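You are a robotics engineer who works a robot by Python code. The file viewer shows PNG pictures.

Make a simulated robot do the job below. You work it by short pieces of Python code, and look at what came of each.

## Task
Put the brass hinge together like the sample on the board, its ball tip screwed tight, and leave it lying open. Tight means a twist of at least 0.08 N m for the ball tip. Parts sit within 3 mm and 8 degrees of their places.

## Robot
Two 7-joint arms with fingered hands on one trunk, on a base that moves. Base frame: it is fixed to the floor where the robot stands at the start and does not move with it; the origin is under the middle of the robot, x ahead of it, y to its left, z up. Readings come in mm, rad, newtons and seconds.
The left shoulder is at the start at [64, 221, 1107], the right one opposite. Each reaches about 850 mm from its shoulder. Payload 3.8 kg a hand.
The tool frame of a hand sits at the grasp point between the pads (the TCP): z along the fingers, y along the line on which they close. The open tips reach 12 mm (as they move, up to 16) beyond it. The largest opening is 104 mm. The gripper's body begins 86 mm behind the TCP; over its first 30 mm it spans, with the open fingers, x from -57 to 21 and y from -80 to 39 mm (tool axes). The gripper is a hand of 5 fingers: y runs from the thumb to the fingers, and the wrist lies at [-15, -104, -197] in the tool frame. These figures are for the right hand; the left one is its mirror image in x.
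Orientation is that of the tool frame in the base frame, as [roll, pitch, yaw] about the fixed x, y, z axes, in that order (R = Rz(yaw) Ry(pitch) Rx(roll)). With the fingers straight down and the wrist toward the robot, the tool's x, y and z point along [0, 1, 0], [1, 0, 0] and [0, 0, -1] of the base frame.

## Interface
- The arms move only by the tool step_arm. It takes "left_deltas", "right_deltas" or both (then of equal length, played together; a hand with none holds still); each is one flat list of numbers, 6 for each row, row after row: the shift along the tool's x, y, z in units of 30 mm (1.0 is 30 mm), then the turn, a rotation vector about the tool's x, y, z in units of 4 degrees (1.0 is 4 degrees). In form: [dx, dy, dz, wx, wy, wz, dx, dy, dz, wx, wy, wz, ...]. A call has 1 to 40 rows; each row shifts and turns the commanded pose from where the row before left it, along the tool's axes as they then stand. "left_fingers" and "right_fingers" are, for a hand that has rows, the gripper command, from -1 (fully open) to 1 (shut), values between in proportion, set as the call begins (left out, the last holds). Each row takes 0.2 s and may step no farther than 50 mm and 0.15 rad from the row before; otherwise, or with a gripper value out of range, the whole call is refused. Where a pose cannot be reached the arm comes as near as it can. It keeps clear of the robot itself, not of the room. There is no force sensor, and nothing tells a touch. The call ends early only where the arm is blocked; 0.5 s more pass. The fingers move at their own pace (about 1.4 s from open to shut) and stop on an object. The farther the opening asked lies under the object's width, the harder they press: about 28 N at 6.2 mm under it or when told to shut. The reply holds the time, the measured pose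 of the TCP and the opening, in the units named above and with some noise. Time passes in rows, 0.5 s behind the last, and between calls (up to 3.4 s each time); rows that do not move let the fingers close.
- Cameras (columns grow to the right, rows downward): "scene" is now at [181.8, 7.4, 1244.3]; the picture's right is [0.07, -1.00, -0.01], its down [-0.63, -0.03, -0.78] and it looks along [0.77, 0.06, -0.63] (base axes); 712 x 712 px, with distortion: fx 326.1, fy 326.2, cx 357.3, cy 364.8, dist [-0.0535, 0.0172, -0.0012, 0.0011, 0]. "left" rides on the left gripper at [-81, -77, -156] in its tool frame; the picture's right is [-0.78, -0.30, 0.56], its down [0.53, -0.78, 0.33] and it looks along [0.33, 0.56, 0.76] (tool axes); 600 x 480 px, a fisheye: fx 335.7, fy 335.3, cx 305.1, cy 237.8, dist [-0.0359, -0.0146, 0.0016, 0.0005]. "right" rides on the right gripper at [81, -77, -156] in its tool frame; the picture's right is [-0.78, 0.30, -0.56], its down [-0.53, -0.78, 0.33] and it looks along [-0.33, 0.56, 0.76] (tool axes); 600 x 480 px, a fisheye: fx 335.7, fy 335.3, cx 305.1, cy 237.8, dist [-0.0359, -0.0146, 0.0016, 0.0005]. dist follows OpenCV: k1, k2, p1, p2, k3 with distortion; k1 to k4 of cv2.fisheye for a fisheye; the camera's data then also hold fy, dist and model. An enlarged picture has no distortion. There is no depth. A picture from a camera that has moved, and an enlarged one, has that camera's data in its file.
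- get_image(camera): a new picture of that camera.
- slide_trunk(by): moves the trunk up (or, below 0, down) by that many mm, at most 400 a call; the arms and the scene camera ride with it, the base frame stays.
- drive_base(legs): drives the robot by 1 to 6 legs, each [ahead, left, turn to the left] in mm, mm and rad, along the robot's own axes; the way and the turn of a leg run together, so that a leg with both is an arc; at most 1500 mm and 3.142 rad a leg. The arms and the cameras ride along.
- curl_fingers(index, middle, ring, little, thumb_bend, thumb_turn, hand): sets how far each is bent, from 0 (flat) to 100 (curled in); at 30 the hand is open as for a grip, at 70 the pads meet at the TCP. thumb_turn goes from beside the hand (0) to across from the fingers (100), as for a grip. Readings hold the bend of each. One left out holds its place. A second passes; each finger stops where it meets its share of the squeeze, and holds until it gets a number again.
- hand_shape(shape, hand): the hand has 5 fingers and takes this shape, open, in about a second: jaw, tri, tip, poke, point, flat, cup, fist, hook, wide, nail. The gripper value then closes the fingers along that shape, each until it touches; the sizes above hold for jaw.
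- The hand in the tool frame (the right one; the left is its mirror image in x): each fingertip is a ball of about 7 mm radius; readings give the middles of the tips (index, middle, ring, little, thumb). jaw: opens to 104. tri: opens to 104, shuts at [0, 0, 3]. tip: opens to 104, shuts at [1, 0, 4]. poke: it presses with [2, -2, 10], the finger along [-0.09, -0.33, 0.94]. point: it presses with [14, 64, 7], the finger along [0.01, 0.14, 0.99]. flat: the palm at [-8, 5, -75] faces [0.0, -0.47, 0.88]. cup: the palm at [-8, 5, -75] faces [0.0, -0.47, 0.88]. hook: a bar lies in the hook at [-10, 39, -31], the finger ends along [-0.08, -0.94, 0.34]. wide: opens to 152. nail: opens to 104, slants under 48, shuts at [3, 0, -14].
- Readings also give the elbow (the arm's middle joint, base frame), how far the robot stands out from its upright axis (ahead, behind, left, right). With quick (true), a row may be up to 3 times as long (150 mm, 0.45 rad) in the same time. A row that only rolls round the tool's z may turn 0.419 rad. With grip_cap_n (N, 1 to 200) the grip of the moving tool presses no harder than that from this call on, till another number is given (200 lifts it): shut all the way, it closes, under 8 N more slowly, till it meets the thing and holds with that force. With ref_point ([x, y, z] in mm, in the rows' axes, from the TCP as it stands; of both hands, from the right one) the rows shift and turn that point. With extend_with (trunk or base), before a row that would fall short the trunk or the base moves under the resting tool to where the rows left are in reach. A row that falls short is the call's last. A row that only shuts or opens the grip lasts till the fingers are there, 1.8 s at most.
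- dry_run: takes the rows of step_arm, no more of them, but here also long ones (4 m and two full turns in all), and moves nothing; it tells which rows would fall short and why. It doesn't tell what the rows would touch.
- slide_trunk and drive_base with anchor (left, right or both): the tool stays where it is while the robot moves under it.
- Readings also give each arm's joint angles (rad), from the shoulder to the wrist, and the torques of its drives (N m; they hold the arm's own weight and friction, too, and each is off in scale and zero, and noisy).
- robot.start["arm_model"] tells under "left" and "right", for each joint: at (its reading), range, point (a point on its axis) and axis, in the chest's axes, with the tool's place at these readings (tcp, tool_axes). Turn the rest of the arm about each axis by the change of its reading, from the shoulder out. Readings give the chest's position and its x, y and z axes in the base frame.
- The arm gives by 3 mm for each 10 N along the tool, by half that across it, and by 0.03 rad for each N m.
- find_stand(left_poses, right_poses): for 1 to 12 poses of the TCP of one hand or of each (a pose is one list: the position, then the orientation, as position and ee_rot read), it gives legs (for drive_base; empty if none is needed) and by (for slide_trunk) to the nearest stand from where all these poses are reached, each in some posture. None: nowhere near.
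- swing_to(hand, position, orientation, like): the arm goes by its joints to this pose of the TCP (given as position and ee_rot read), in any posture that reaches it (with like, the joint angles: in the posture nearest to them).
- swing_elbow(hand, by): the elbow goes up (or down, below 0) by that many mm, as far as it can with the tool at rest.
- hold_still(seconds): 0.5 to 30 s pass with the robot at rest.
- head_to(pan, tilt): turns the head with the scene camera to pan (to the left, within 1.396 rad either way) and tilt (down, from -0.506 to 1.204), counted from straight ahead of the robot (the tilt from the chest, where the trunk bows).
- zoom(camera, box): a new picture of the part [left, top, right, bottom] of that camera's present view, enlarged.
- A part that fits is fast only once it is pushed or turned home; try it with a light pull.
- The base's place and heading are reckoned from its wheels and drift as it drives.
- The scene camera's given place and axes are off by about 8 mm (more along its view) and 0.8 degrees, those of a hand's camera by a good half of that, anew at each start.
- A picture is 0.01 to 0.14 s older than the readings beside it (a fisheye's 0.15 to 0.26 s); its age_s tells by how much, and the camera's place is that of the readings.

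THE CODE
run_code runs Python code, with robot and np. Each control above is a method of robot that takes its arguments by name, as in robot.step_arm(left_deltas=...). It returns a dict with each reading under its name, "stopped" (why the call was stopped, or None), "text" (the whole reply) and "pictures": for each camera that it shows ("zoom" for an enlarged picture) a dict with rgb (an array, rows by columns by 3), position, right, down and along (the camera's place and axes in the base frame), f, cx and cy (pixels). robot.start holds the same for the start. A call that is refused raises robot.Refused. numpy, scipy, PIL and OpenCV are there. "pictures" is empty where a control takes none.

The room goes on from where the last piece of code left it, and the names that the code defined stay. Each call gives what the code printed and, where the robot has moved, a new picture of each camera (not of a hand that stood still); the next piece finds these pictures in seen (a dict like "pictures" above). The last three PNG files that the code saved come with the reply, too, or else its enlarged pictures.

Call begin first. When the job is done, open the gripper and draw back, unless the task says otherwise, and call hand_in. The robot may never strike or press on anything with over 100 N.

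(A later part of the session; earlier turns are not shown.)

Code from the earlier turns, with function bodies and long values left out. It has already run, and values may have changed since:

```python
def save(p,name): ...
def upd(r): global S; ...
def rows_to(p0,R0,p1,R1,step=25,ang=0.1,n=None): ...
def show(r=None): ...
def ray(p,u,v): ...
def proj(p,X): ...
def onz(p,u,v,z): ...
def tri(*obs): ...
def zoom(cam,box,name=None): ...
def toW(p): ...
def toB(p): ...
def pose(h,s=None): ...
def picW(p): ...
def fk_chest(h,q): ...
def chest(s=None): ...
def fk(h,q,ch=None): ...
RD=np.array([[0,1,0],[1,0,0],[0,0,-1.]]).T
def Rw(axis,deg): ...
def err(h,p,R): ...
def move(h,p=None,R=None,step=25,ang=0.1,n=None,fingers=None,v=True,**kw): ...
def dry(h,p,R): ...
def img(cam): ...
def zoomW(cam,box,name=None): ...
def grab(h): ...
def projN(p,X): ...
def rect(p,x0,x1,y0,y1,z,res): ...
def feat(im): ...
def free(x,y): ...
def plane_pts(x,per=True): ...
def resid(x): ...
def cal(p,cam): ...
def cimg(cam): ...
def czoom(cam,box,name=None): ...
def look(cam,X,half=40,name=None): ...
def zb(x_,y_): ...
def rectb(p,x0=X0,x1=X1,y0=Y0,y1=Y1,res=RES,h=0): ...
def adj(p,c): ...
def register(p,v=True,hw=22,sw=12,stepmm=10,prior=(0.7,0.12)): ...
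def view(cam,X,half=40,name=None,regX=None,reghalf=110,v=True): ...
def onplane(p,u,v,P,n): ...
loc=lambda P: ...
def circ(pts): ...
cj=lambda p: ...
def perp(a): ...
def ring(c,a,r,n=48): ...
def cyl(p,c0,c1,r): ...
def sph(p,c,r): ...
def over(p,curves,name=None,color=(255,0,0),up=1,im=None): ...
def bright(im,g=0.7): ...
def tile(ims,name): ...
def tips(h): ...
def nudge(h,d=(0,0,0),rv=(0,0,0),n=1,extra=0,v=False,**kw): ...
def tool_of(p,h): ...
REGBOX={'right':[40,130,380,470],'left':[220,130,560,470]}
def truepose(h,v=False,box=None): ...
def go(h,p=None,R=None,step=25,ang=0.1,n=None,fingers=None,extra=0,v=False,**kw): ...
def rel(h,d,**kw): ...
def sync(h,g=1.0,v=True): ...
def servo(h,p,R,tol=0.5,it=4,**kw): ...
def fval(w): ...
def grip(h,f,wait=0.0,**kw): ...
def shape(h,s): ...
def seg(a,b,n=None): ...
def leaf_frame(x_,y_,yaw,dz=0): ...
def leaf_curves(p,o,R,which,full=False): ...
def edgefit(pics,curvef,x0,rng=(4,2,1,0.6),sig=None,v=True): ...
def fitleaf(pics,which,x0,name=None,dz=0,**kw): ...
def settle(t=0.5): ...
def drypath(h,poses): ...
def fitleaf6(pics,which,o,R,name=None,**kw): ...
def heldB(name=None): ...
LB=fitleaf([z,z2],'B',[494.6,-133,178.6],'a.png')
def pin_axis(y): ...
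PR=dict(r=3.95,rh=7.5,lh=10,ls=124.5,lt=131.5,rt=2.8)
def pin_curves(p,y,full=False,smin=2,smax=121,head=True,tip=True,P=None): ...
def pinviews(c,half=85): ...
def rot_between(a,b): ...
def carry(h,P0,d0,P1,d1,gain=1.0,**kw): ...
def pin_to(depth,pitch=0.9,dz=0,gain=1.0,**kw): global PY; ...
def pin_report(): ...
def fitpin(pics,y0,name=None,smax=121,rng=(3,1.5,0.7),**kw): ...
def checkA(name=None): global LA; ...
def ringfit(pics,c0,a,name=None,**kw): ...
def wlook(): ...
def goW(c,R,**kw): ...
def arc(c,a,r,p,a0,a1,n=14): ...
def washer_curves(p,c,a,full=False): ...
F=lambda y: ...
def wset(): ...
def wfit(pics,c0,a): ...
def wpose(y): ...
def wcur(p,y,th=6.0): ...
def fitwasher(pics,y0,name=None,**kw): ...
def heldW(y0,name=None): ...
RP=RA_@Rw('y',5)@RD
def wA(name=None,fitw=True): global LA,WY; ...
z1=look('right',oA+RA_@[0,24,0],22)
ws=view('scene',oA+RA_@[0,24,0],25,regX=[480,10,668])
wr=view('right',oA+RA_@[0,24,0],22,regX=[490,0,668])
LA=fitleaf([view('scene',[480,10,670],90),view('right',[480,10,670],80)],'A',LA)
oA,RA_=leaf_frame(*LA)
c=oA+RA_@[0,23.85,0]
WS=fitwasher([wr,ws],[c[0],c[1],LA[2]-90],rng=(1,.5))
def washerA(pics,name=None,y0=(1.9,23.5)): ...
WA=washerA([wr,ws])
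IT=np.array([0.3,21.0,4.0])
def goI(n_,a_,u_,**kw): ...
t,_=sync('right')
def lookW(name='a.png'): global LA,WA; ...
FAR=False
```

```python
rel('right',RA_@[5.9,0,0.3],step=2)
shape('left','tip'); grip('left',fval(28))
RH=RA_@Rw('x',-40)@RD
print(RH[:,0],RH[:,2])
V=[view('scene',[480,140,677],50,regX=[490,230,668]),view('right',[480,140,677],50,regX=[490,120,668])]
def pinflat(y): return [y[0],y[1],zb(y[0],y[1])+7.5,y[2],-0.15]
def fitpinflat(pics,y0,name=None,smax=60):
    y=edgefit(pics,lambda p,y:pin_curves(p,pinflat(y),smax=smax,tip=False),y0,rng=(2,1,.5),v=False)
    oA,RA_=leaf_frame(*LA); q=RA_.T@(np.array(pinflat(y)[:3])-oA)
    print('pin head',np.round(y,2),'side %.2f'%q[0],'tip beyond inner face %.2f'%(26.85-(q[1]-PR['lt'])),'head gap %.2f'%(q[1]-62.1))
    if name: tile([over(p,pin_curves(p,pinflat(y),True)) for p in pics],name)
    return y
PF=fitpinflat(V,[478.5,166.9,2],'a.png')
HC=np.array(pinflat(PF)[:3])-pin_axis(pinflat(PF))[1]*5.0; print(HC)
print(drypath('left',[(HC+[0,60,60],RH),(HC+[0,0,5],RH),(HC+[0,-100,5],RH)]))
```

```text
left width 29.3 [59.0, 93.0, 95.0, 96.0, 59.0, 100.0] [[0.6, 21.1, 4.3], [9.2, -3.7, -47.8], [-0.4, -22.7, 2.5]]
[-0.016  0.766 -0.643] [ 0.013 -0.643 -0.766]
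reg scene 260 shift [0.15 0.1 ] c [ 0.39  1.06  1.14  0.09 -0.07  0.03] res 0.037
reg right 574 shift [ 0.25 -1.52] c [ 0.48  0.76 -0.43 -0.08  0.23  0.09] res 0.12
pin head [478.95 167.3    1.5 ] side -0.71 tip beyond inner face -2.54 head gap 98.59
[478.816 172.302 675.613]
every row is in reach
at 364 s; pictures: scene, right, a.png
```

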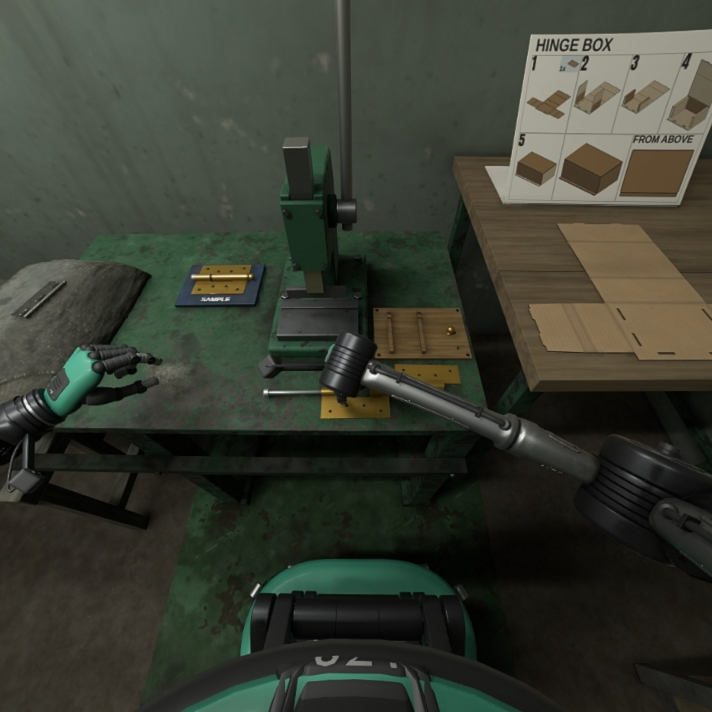

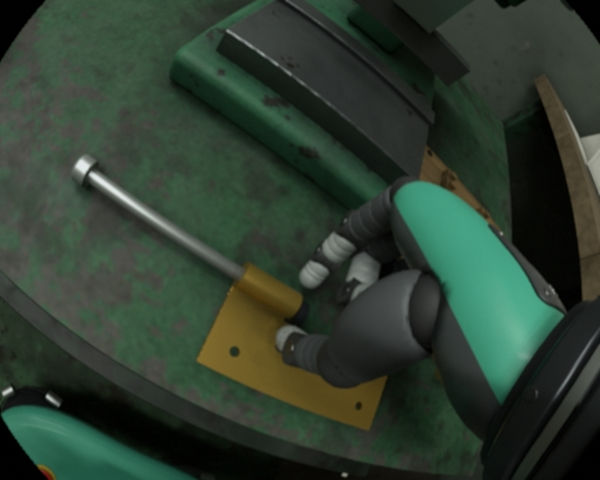

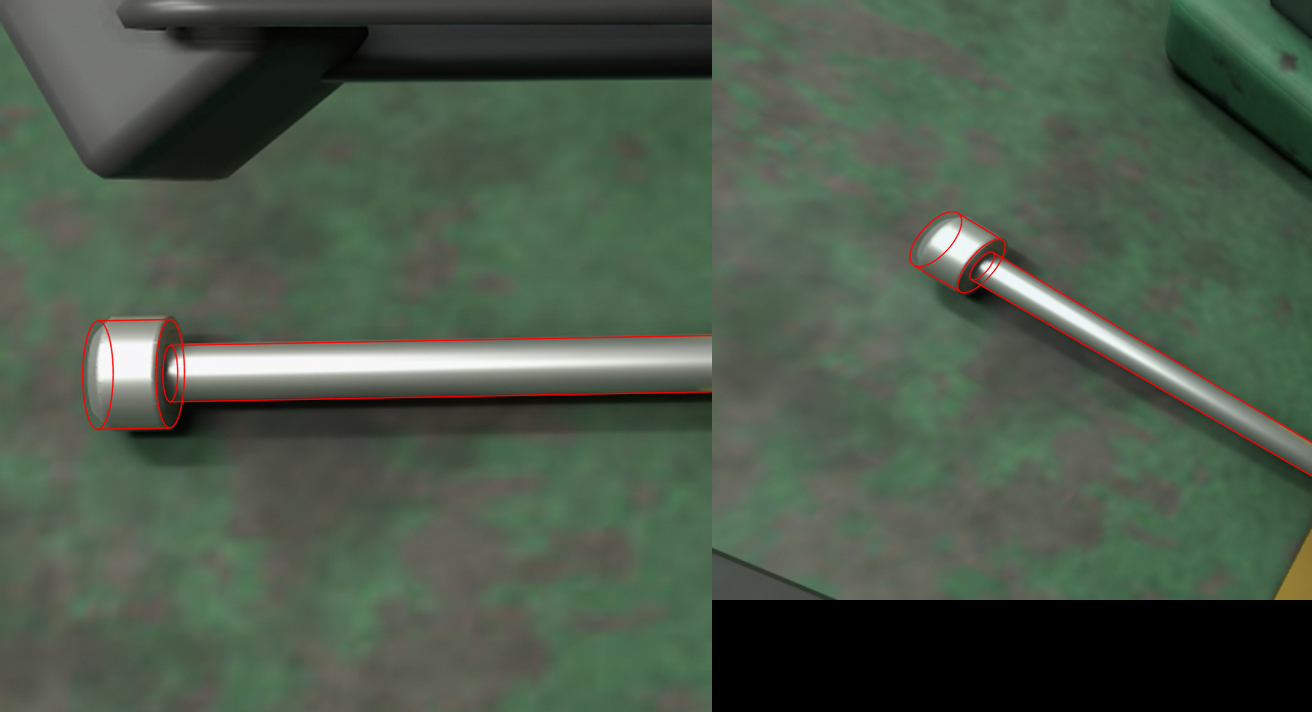

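```python
HC=np.array([478.9,171.7,677.0]); LT=np.array([0,-0.6,3.6])
def goL(c,R,**kw): return go('left',np.array(c)-R@LT,R,**kw)
goL(HC+[0,90,70],RH); goL(HC+[0,10,25],RH,step=15); settle()
REGBOX['left']=[230,100,570,440]
t,_=sync('left'); goL(HC+[0,0,5],RH,step=6); settle(); t,_=sync('left')
zl=view('left',HC,30,regX=[490,150,668]); T=tips('left')@t[1].T+t[0]; print(T[[0,4]])
zr=view('right',HC+[0,25,10],50,regX=[490,120,668]); ws=look('scene',[440,150,800],130)
tile([bright(over(zl,pin_curves(zl,pinflat(PF),True)+sum([sph(zl,q,7) for q in T[[0,4]]],[]))),bright(zr['rgb']),ws['rgb']],'a.png')
```

```text
left true [480.14 185.43 702.84] off [ 0.68  1.4  -1.92] [0.29 0.25 0.05]
left true [477.82 173.22 685.02] off [-1.63 -0.8   0.26] [0.28 0.23 0.07]
reg left 151 shift [0.18 0.02] c [-0.28 -0.13 -2.58  0.02 -0.01  0.01] res 0.062
[[498.952 171.39  681.241]
 [455.164 170.834 683.438]]
reg right 329 shift [ 0.36 -1.68] c [ 0.67  0.67 -0.47 -0.1   0.21  0.1 ] res 0.207
at 371 s; pictures: scene, left, a.png
```

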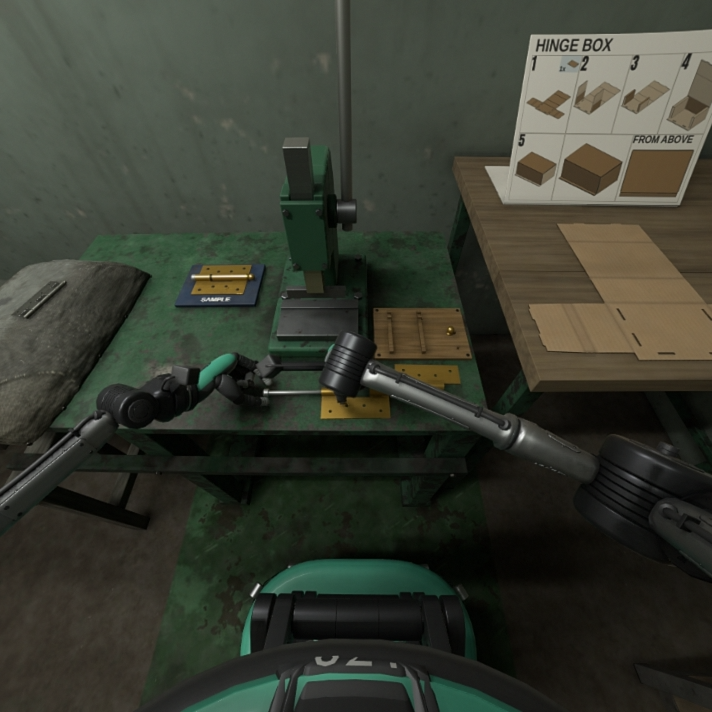

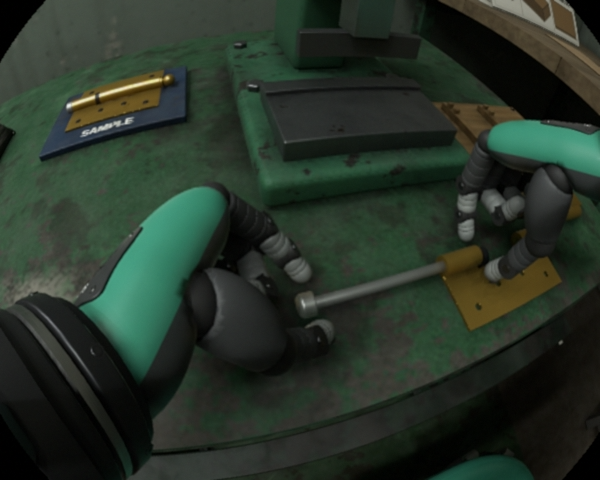

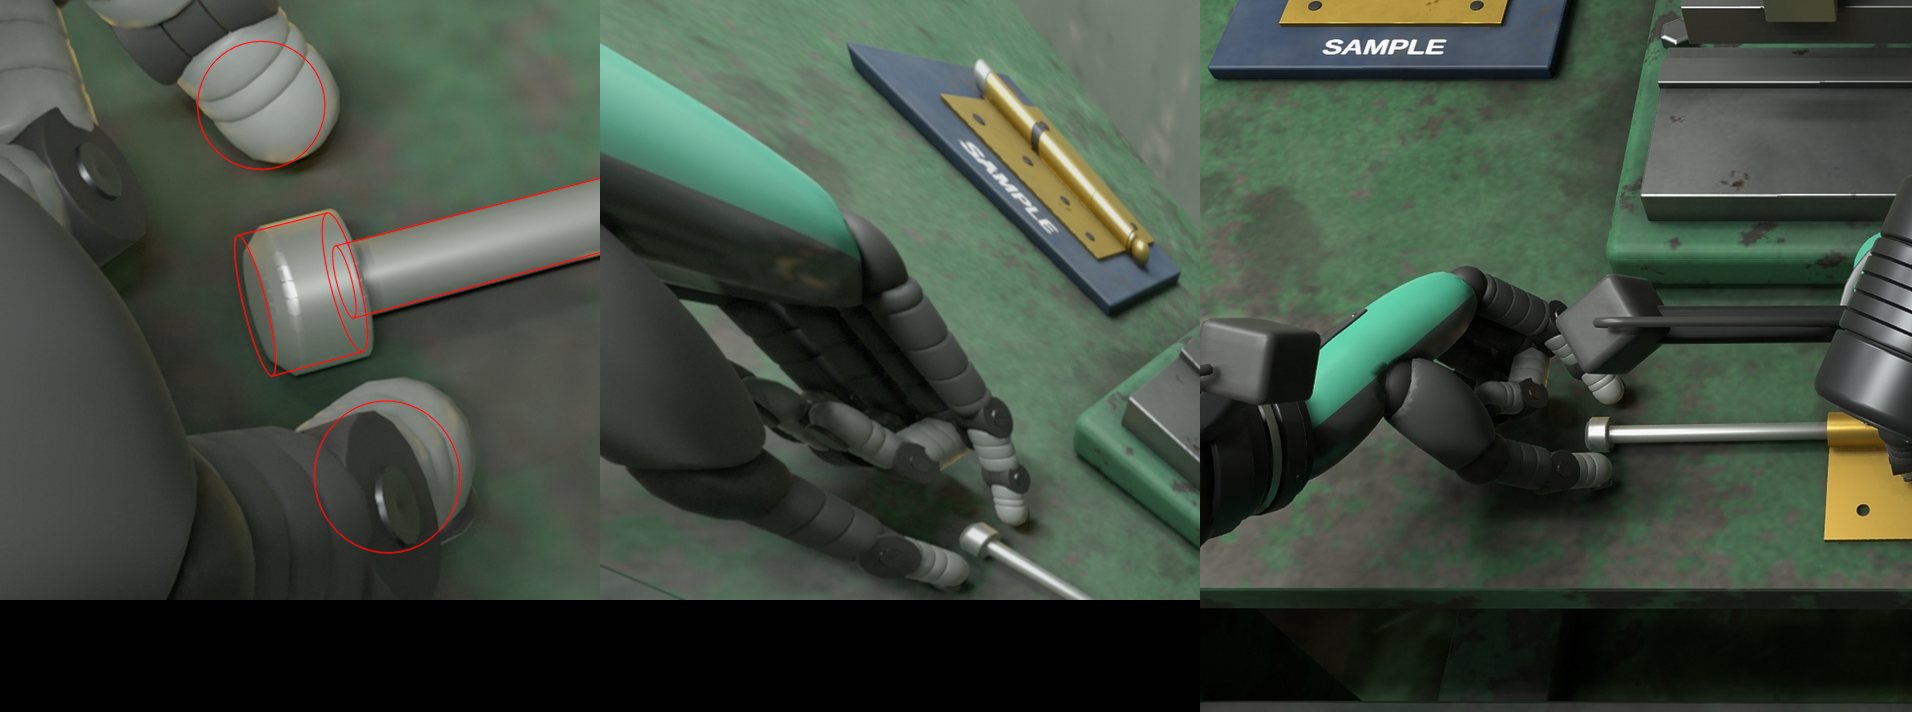

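```python
LT=np.array([-0.9,-0.5,4.2])
t=servo('left',HC-RH@LT,RH,it=3,tol=0.6,step=2)
grip('left',1,grip_cap_n=8,wait=0.5)
grip('right',1,grip_cap_n=4,wait=0.5)
def lookW2(name='a.png'):
    global WA,LA,PF
    big=view('left',[470,60,672],75,regX=[490,110,668],reghalf=110,v=False)
    br=view('right',[470,60,672],75,regX=[490,70,668],reghalf=90,v=False)
    LA=fitleaf([big,br],'A',LA,rng=(2,1,.5),v=False); oA,RA_=leaf_frame(*LA); print('A',LA)
    z=adj(look('right',oA+RA_@[0,24,0],20),br['c']); z2=adj(look('left',oA+RA_@[0,24,0],20),big['c'])
    WA=washerA([z,z2],None,WA)
    hp=[adj(look('left',[*PF[:2],676],40),big['c']),view('scene',[480,PF[1]-20,677],50,regX=[490,230,668],v=False)]
    PF=fitpinflat(hp,PF,smax=30)
    tile([bright(z['rgb']),bright(z2['rgb']),bright(over(hp[0],pin_curves(hp[0],pinflat(PF),True)))],name)
PR['rh']=7.8; WA=np.array([0,23.4]); lookW2()
```

```text
left servo 1 true [479.65 175.46 680.  ] off [0.32 0.37 0.36] [-0.25 -0.25  0.08]
left width 14.2 [66.0, 94.0, 96.0, 97.0, 65.0, 100.0] [[-1.1, 12.1, 3.1], [9.1, -3.2, -49.2], [-1.8, -14.4, 2.9]]
right width 9.1 [66.0, 98.0, 100.0, 100.0, 66.0, 100.0] [[0.8, 10.9, 4.6], [-8.6, -3.0, -55.1], [0.2, -13.2, 3.6]]
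A [482.703   6.724   1.071]
washer side -0.37 gap 0.84
pin head [480.48 167.51   0.98] side 0.78 tip beyond inner face -2.65 head gap 98.70
at 376 s; pictures: scene, right, left, a.png
```

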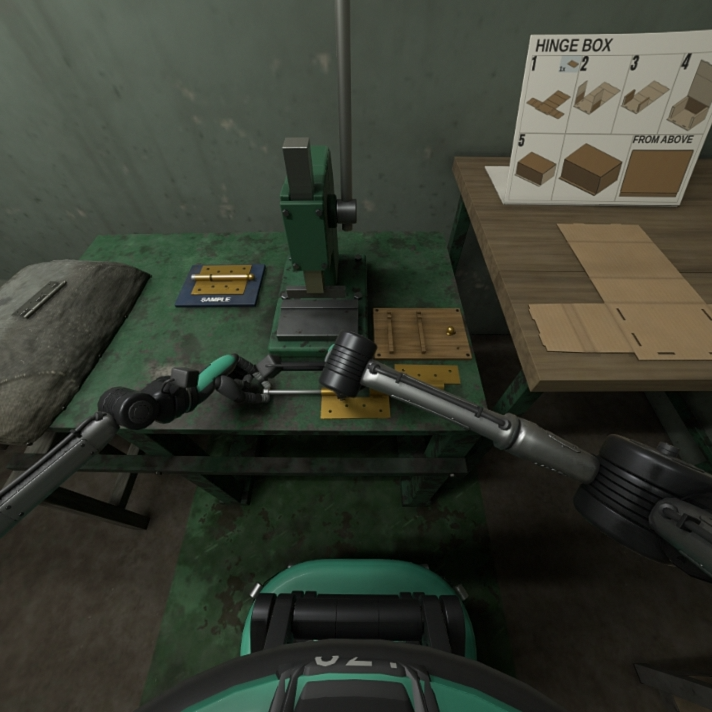

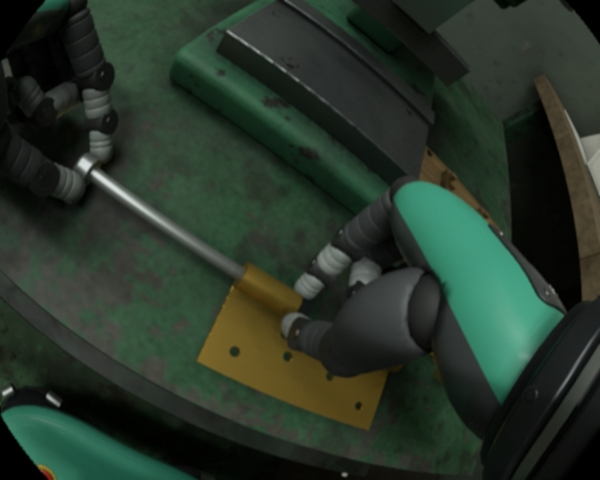

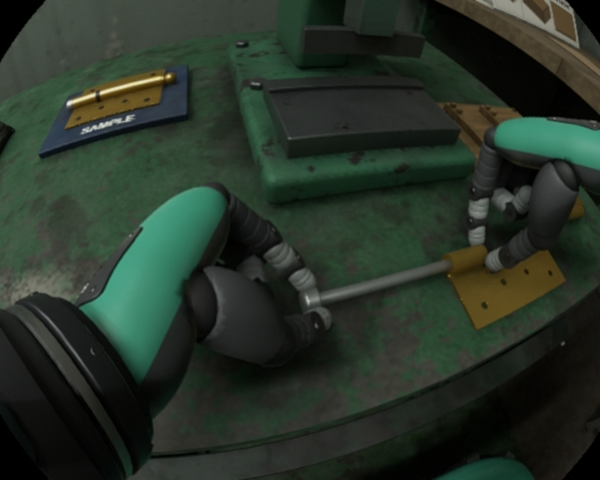

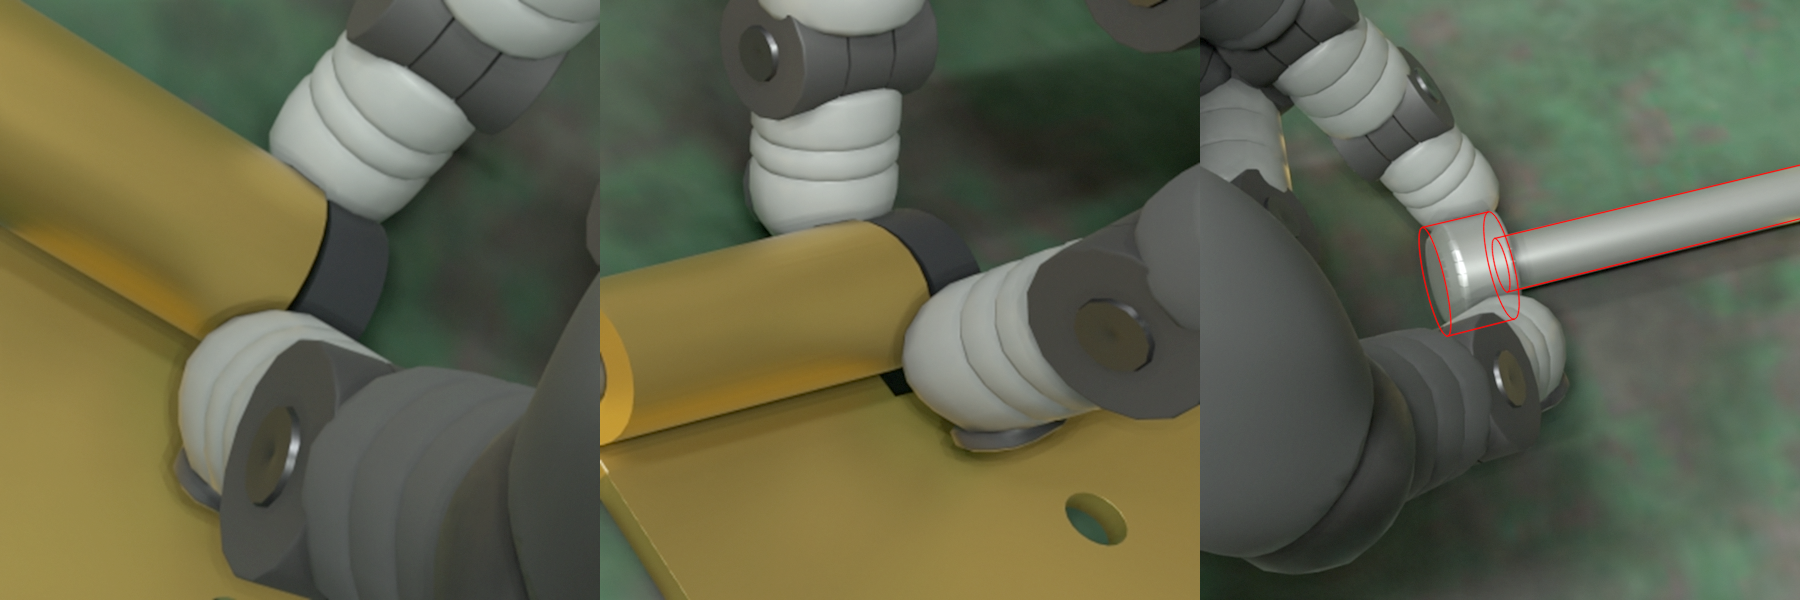

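```python
oA,RA_=leaf_frame(*LA)
rel('left',RA_@[-0.4,-7.0,0],step=1.5); settle()
PF[1]-=7; lookW2()
```

```text
A [482.685   6.736   1.097]
washer side -0.53 gap 0.83
pin head [480.4  159.63   0.93] side 0.64 tip beyond inner face 5.24 head gap 90.81
at 378 s; pictures: scene, left, a.png
```

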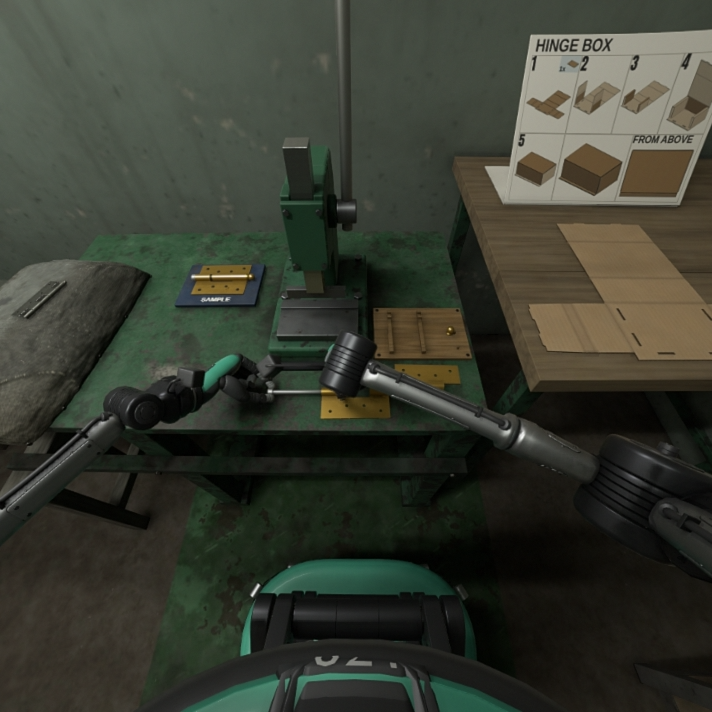

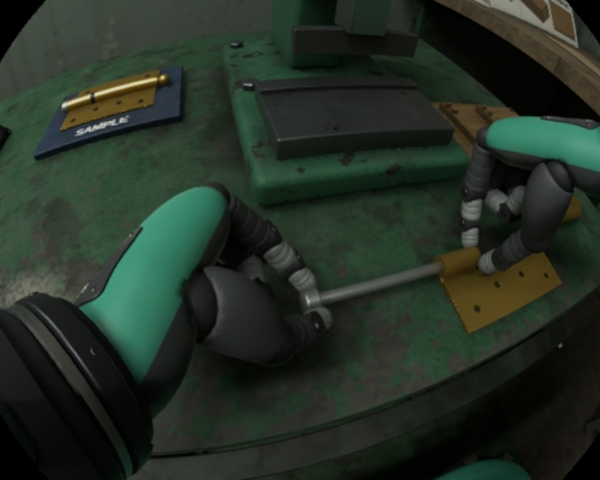

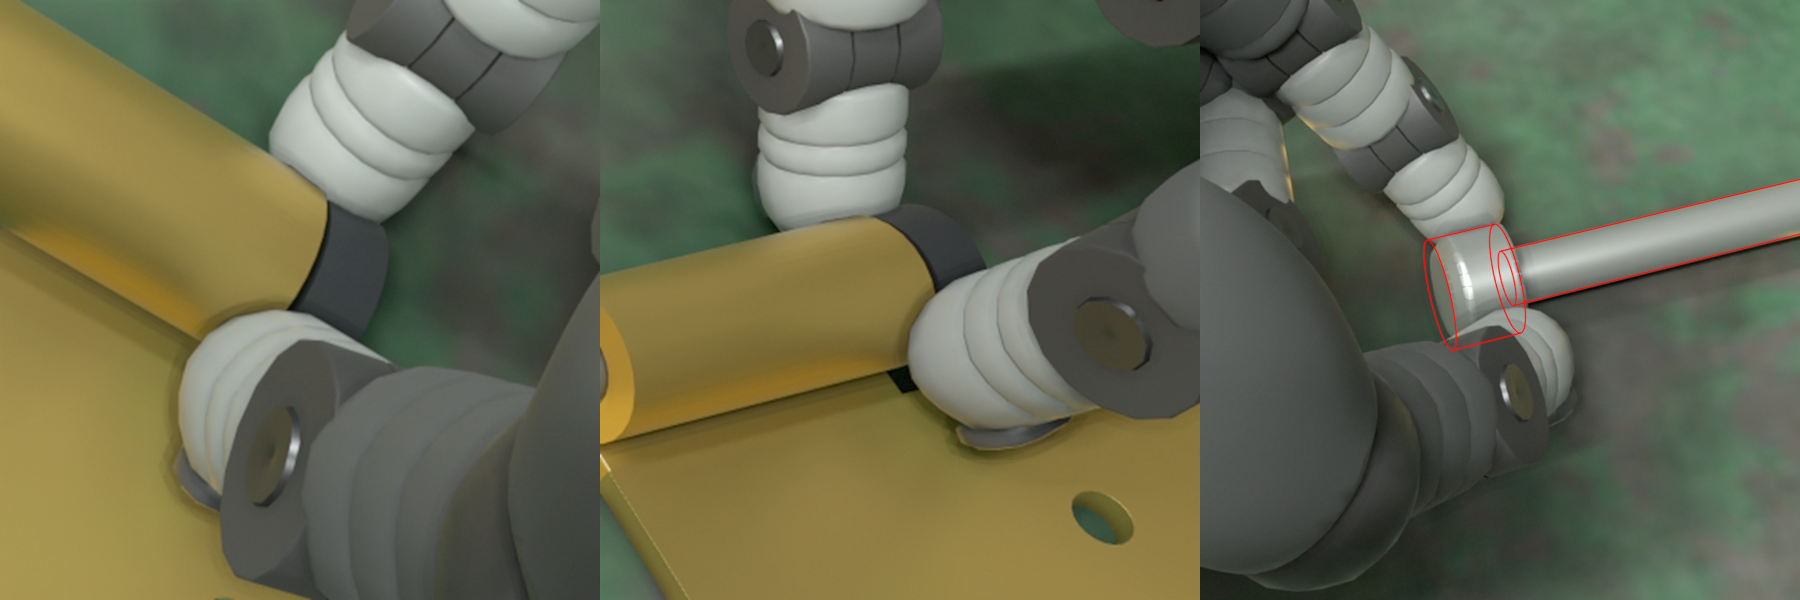

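```python
rel('left',RA_@[0,1.1,0]); 
grip('right',fval(26),wait=0.5); rel('right',[0,0,30],step=7)
go('right',[490,-100,730],RD); shape('right','tri'); grip('right',fval(28)); settle()
wr=view('right',oA+RA_@[0,24,0],22,regX=[490,0,668]); ws=view('scene',oA+RA_@[0,24,0],25,regX=[480,10,668])
LA=fitleaf([view('scene',[480,10,670],90),view('right',[480,10,670],80)],'A',LA)
FAR=True; WA=washerA([wr,ws],None,[0,23.2])
PF=fitpinflat([view('left',[*PF[:2],676],40,regX=[490,110,668]),view('scene',[480,PF[1]-20,677],50,regX=[490,230,668],v=False)],PF,smax=30)
zb_=view('right',[510,-125,672],75); LB=fitleaf([zb_],'B',LB)
tile([bright(wr['rgb']),bright(ws['rgb'])],'a.png')
```

```text
right width 25.4 [59.0, 93.0, 95.0, 96.0, 60.0, 100.0] [[-0.2, 21.7, 4.7], [-7.8, -4.0, -48.2], [-0.2, -21.4, 3.1]]
right width 27.6 [59.0, 59.0, 95.0, 96.0, 60.0, 100.0] [[8.0, 20.9, 3.7], [-9.3, 21.4, 3.8], [-0.1, -22.2, 2.4]]
reg right 173 shift [-0.52  0.79] c [-0.95 -0.16 -1.43 -0.1   0.13  0.07] res 0.074
reg scene 96 shift [0.13 0.05] c [ 0.49  0.19 -0.5   0.03 -0.05 -0.03] res 0.049
reg scene 96 shift [0.15 0.08] c [ 0.44  0.22 -0.38  0.03 -0.05 -0.03] res 0.055
reg right 204 shift [-0.55  0.66] c [-0.9  -0.17 -1.52 -0.12  0.15  0.07] res 0.112
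fit [482.75   6.65   1.15] n 366 inl 0.86
washer side 0.31 gap 1.10
reg left 158 shift [ 0.61 -0.27] c [-0.72 -0.37 -2.11  0.06 -0.01  0.07] res 0.062
pin head [480.33 160.38   0.97] side 0.66 tip beyond inner face 4.41 head gap 91.64
reg right 104 shift [-0.99  0.68] c [-0.37 -0.46 -1.3  -0.18 -0.04  0.11] res 0.075
fit [ 495.86 -131.95  179.01] n 128 inl 0.77
at 387 s; pictures: scene, right, a.png
```

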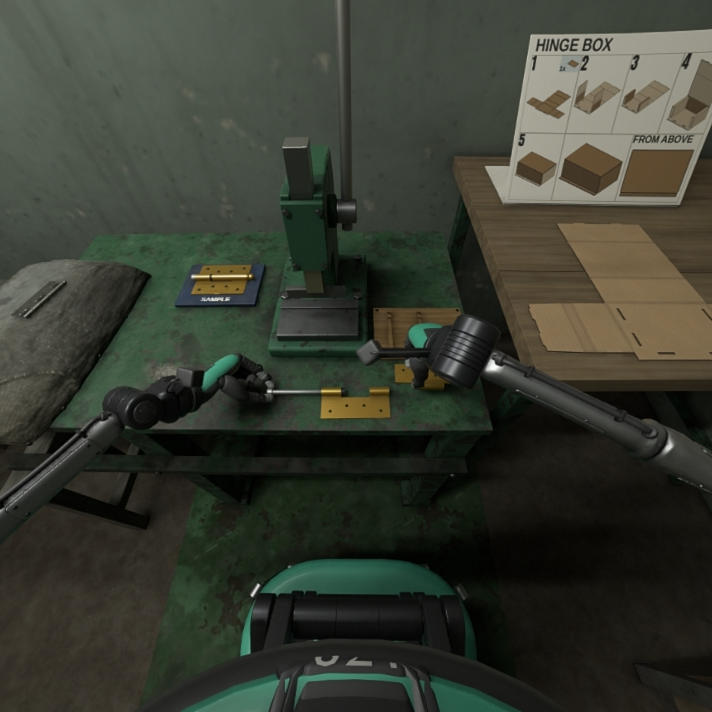

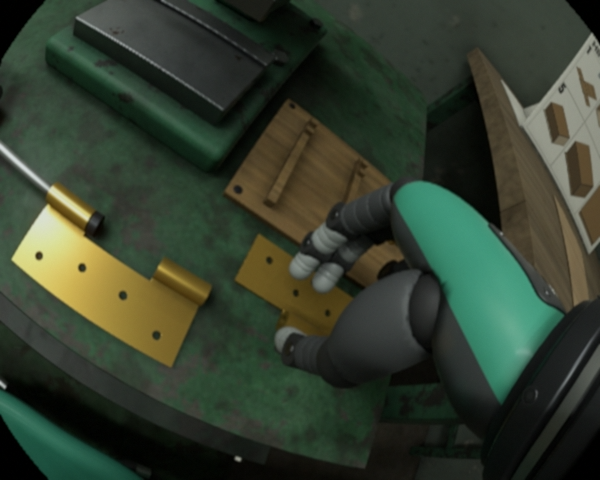

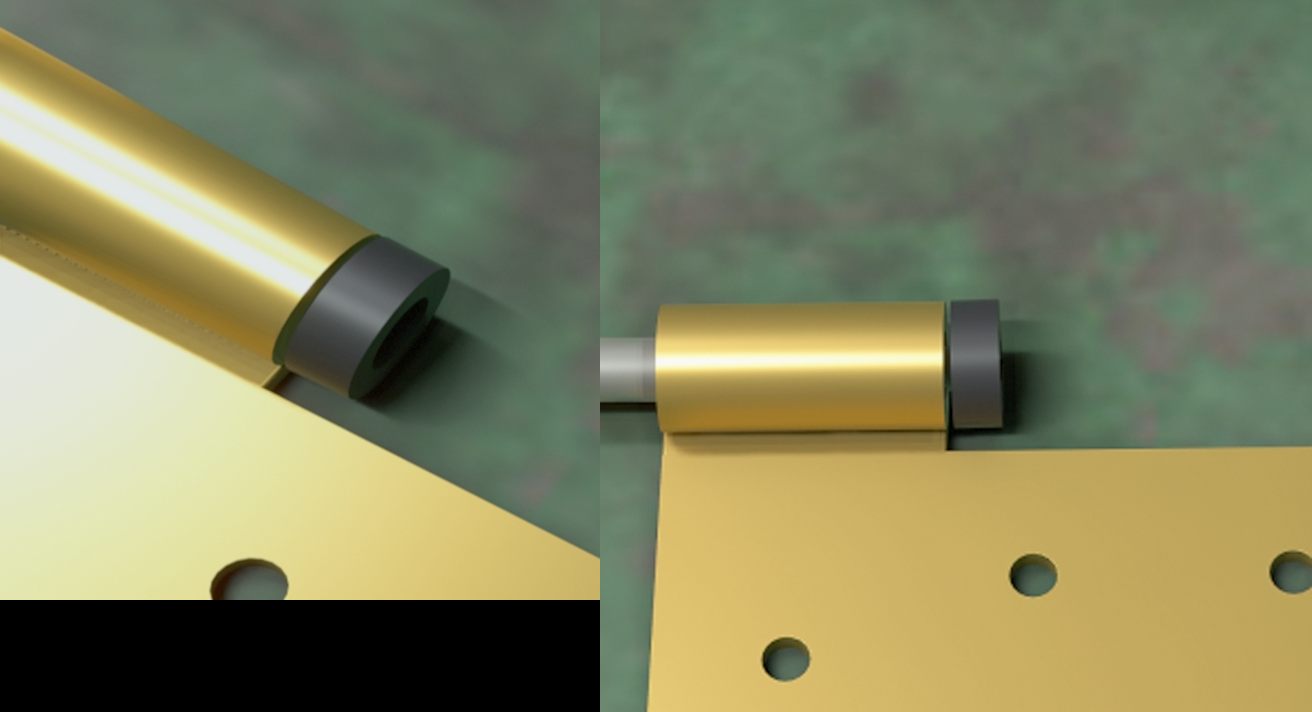

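```python
oA,RA_=leaf_frame(*LA); IT=np.array([8.3,21.0,3.9])
goI(0,8,30); settle(); sync('right'); goI(0,9,2.3,step=6); settle(); t,_=sync('right')
def lookW3(name='a.png'):
    global WA,LA
    big=view('left',[470,40,672],65,regX=[490,110,668],reghalf=110,v=False)
    br=view('right',[470,45,672],65,regX=[490,70,668],reghalf=90,v=False); t=tool_of(br,'right')
    LA=fitleaf([big,br],'A',LA,rng=(2,1,.5),v=False); oA,RA_=leaf_frame(*LA)
    z=adj(look('right',oA+RA_@[0,22,0],16),br['c']); z2=adj(look('left',oA+RA_@[0,22,0],16),big['c'])
    WA=washerA([z],None,WA); print('index',RA_.T@(t[0]+t[1]@IT-oA),'A',LA)
    tile([bright(z['rgb']),bright(z2['rgb'])],name); return RA_.T@(t[0]+t[1]@IT-oA)
q=lookW3('b.png')
goI(0,14.6,2.3,step=1.5); settle(); q=lookW3()
```

```text
right true [462.47   6.27 710.11] off [ 0.29  0.33 -2.05] [-0.32  0.01  0.36]
right true [461.87   7.85 685.18] off [-0.28  0.91  0.72] [ 0.26  0.1  -0.04]
washer side 0.18 gap 0.85
index [-0.089  9.965  2.82 ] A [482.659   6.766   1.015]
washer side 0.18 gap 0.07
index [ 0.344 13.55   2.754] A [482.73    6.815   1.087]
at 392 s; pictures: scene, right, b.png, a.png
```

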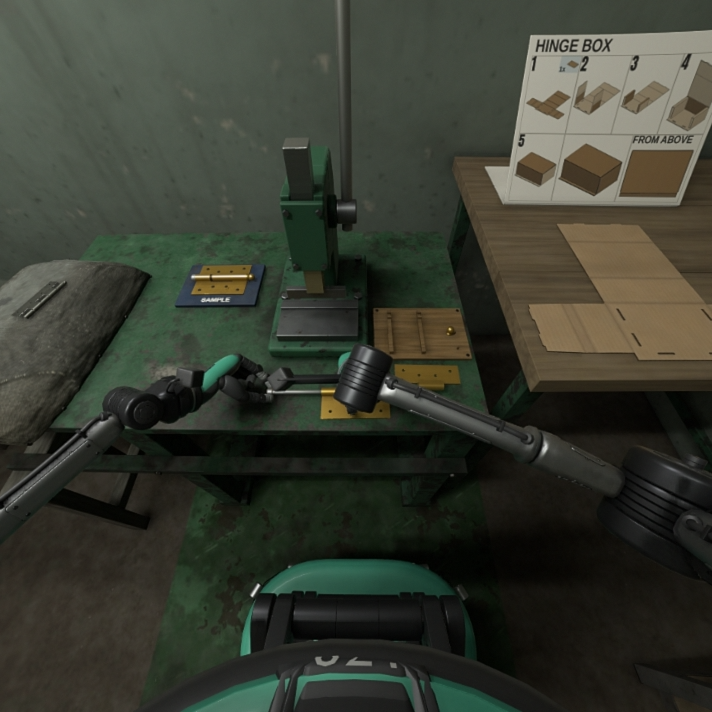

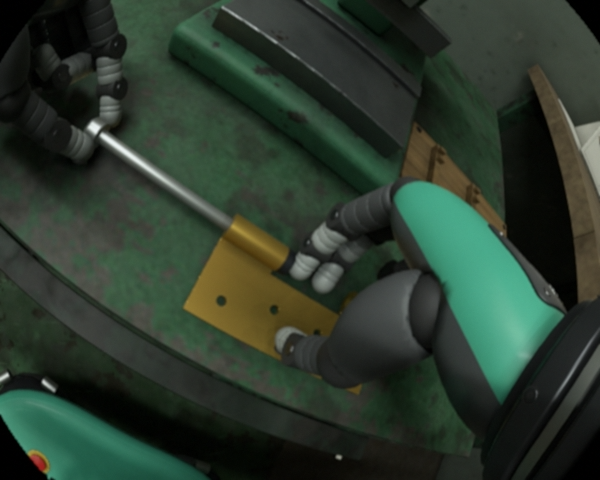

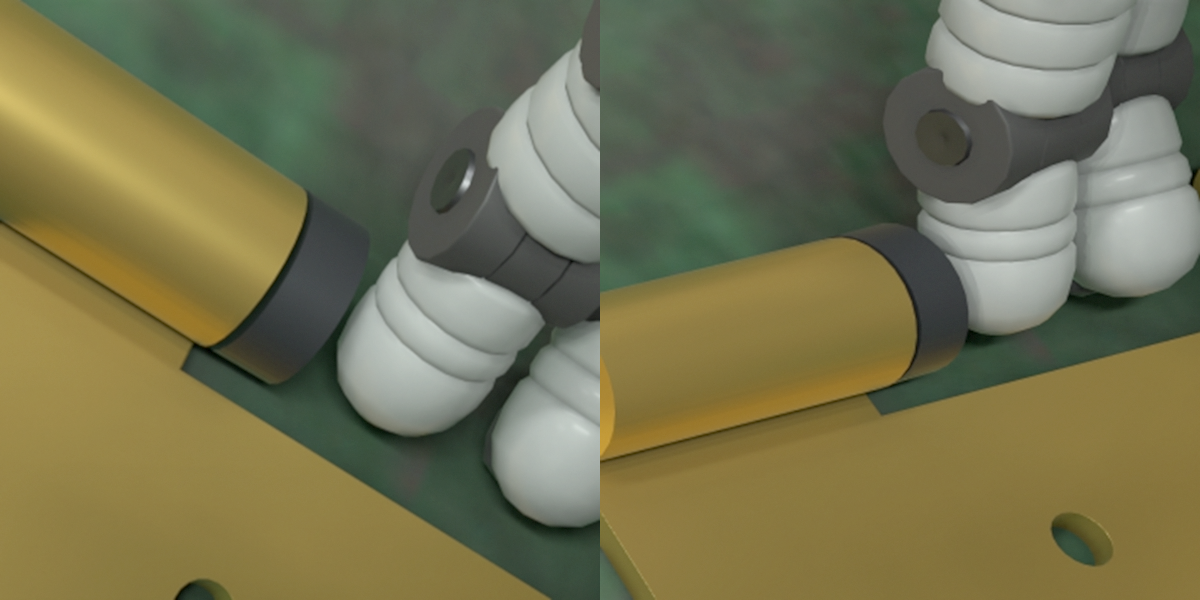

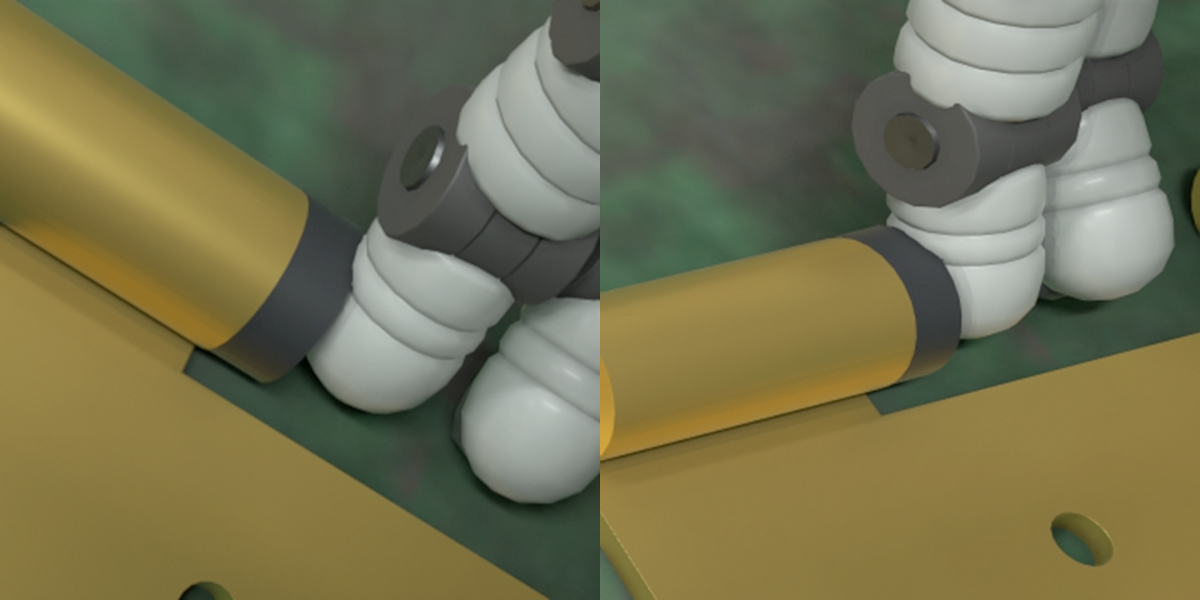

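```python
rel('right',RA_@[0,1.0,-0.4]); settle(); q=lookW3('b.png')
rel('right',RA_@[0,-5,0],step=2); settle(); q=lookW3('b.png'); rel('right',[0,0,30],step=8)
oB,RB_=leaf_frame(*LB); kB=oB+RB_@[0,3.4,0]
RGB=Rw('z',LB[2]-180)@RD
go('right',kB+[0,0,32],RGB); settle(); sync('right')
zb_=view('right',[510,-125,672],70); LB=fitleaf([zb_],'B',LB,'a.png')
ws=view('scene',oA+RA_@[0,24,0],25,'c.png',regX=[480,10,668])
```

```text
washer side 0.21 gap -0.04
index [ 0.408 13.364  2.477] A [482.754   7.725   1.358]
washer side 0.24 gap 0.01
index [0.264 9.108 3.186] A [482.768   7.745   1.341]
right true [ 495.17 -134.95  711.52] off [-0.63  0.39  2.79] [-0.01  0.26 -0.32]
reg right 105 shift [-1.14  0.49] c [-0.45  0.39 -0.79 -0.1  -0.05  0.09] res 0.065
fit [ 495.89 -131.91  178.92] n 161 inl 0.8
reg scene 97 shift [0.13 0.04] c [ 0.37  0.03 -0.55  0.02 -0.04 -0.02] res 0.05
at 398 s; pictures: scene, right, b.png, a.png, c.png
```

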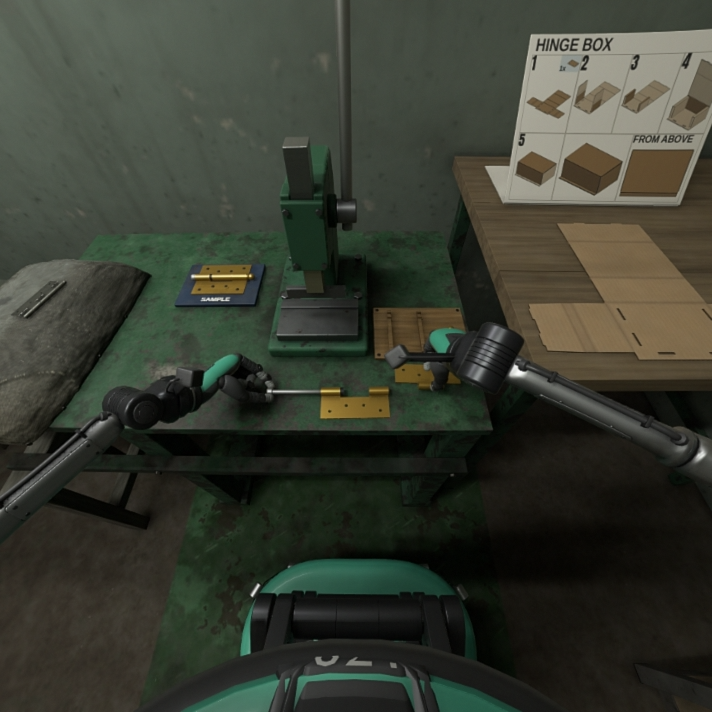

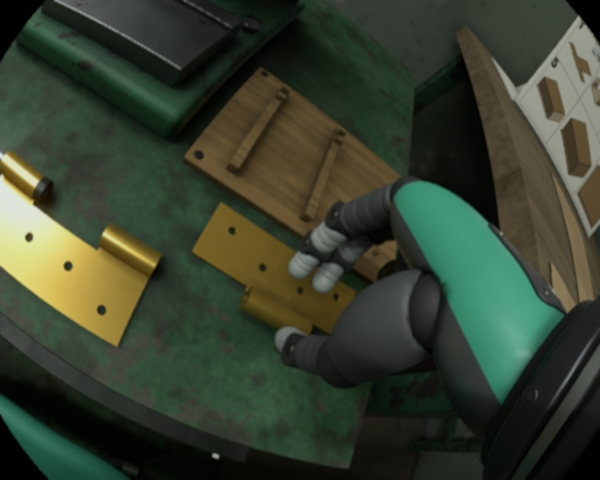

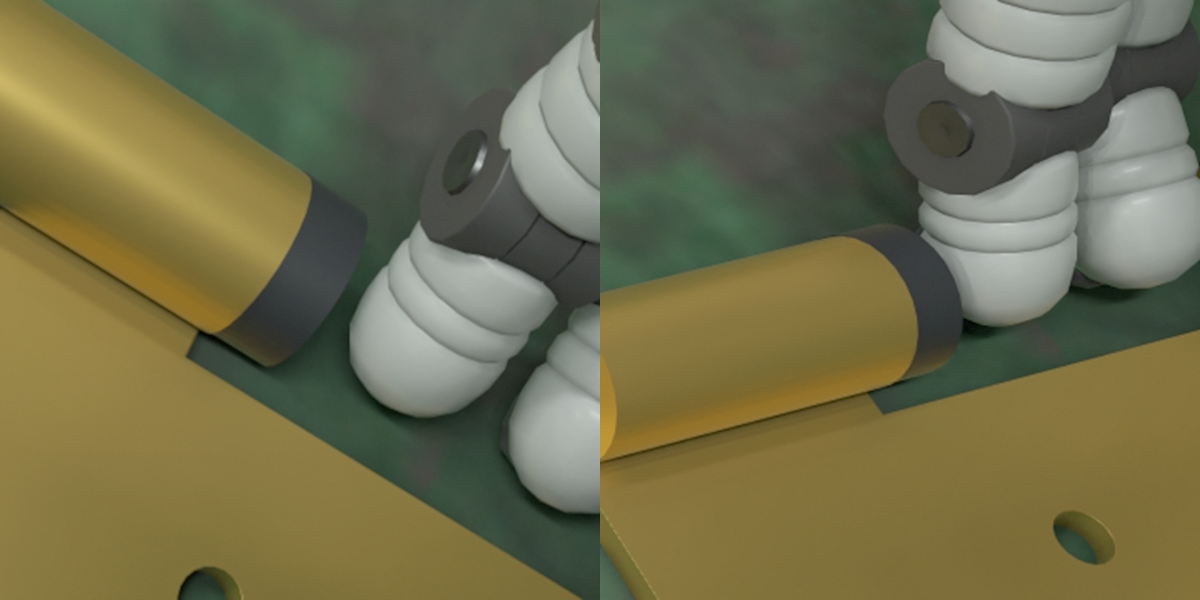

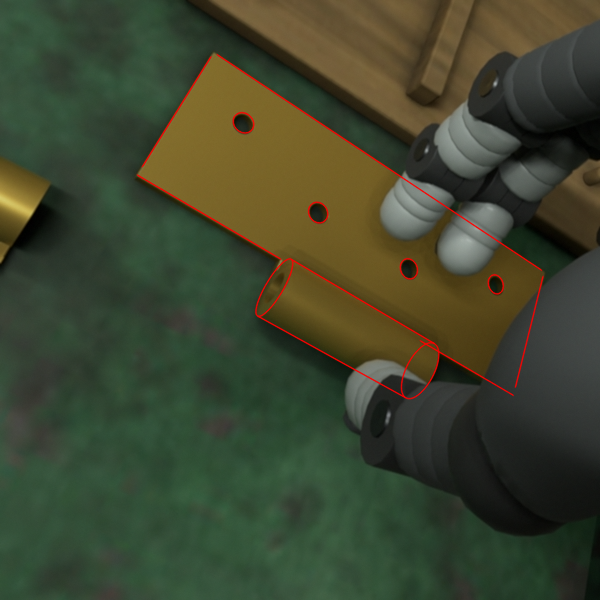

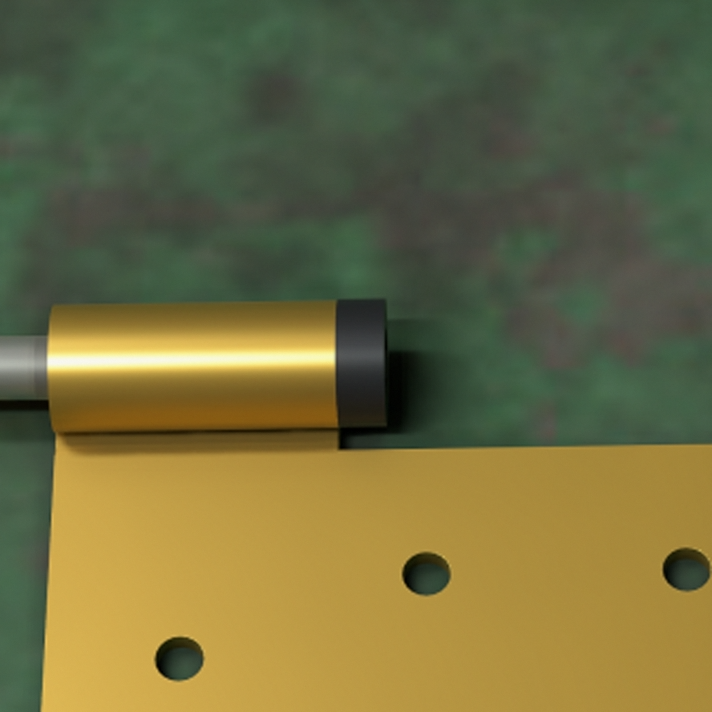

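```python
rel('left',RA_@[0,1.0,0])
oB,RB_=leaf_frame(*LB); kB=oB+RB_@[0,3.4,0]; RE_=Rw('z',LB[2]-90)@RD
go('right',kB+[0,0,45],RE_); shape('right','tip'); grip('right',fval(58)); settle(); sync('right')
go('right',kB+[0,0,12],RE_,step=8)
t=servo('right',kB+[0,0.3,5.3],RE_,it=3,tol=0.7,step=3)
z=view('right',kB,50,regX=[470,-90,668]); T=tips('right')@t[1].T+t[0]; print(T[[0,4]],kB)
ws=view('scene',kB,50,regX=[470,-60,668])
tile([bright(z['rgb']),bright(ws['rgb'])],'a.png')
```

```text
right width 57.4 [48.0, 93.0, 95.0, 96.0, 48.0, 100.0] [[0.1, 35.8, 3.7], [-9.2, -3.6, -47.0], [-0.5, -35.5, 3.8]]
right true [ 496.26 -136.06  719.57] off [ 0.43 -0.74 -2.16] [ 0.18 -0.54  0.1 ]
right servo 3 true [ 495.47 -135.23  682.  ] off [-0.36 -0.22 -0.02] [ 0.25 -0.01  0.07]
reg right 342 shift [2.68 2.83] c [ 1.91 -1.58 -0.25 -0.23  0.03  0.11] res 0.14
[[ 496.     -99.422  678.462]
 [ 494.623 -172.01   678.541]] [ 495.825 -135.312  676.724]
reg scene 97 shift [ 0.02 -0.1 ] c [ 0.29  0.05 -1.44  0.01 -0.03 -0.04] res 0.042
at 410 s; pictures: scene, right, a.png
```

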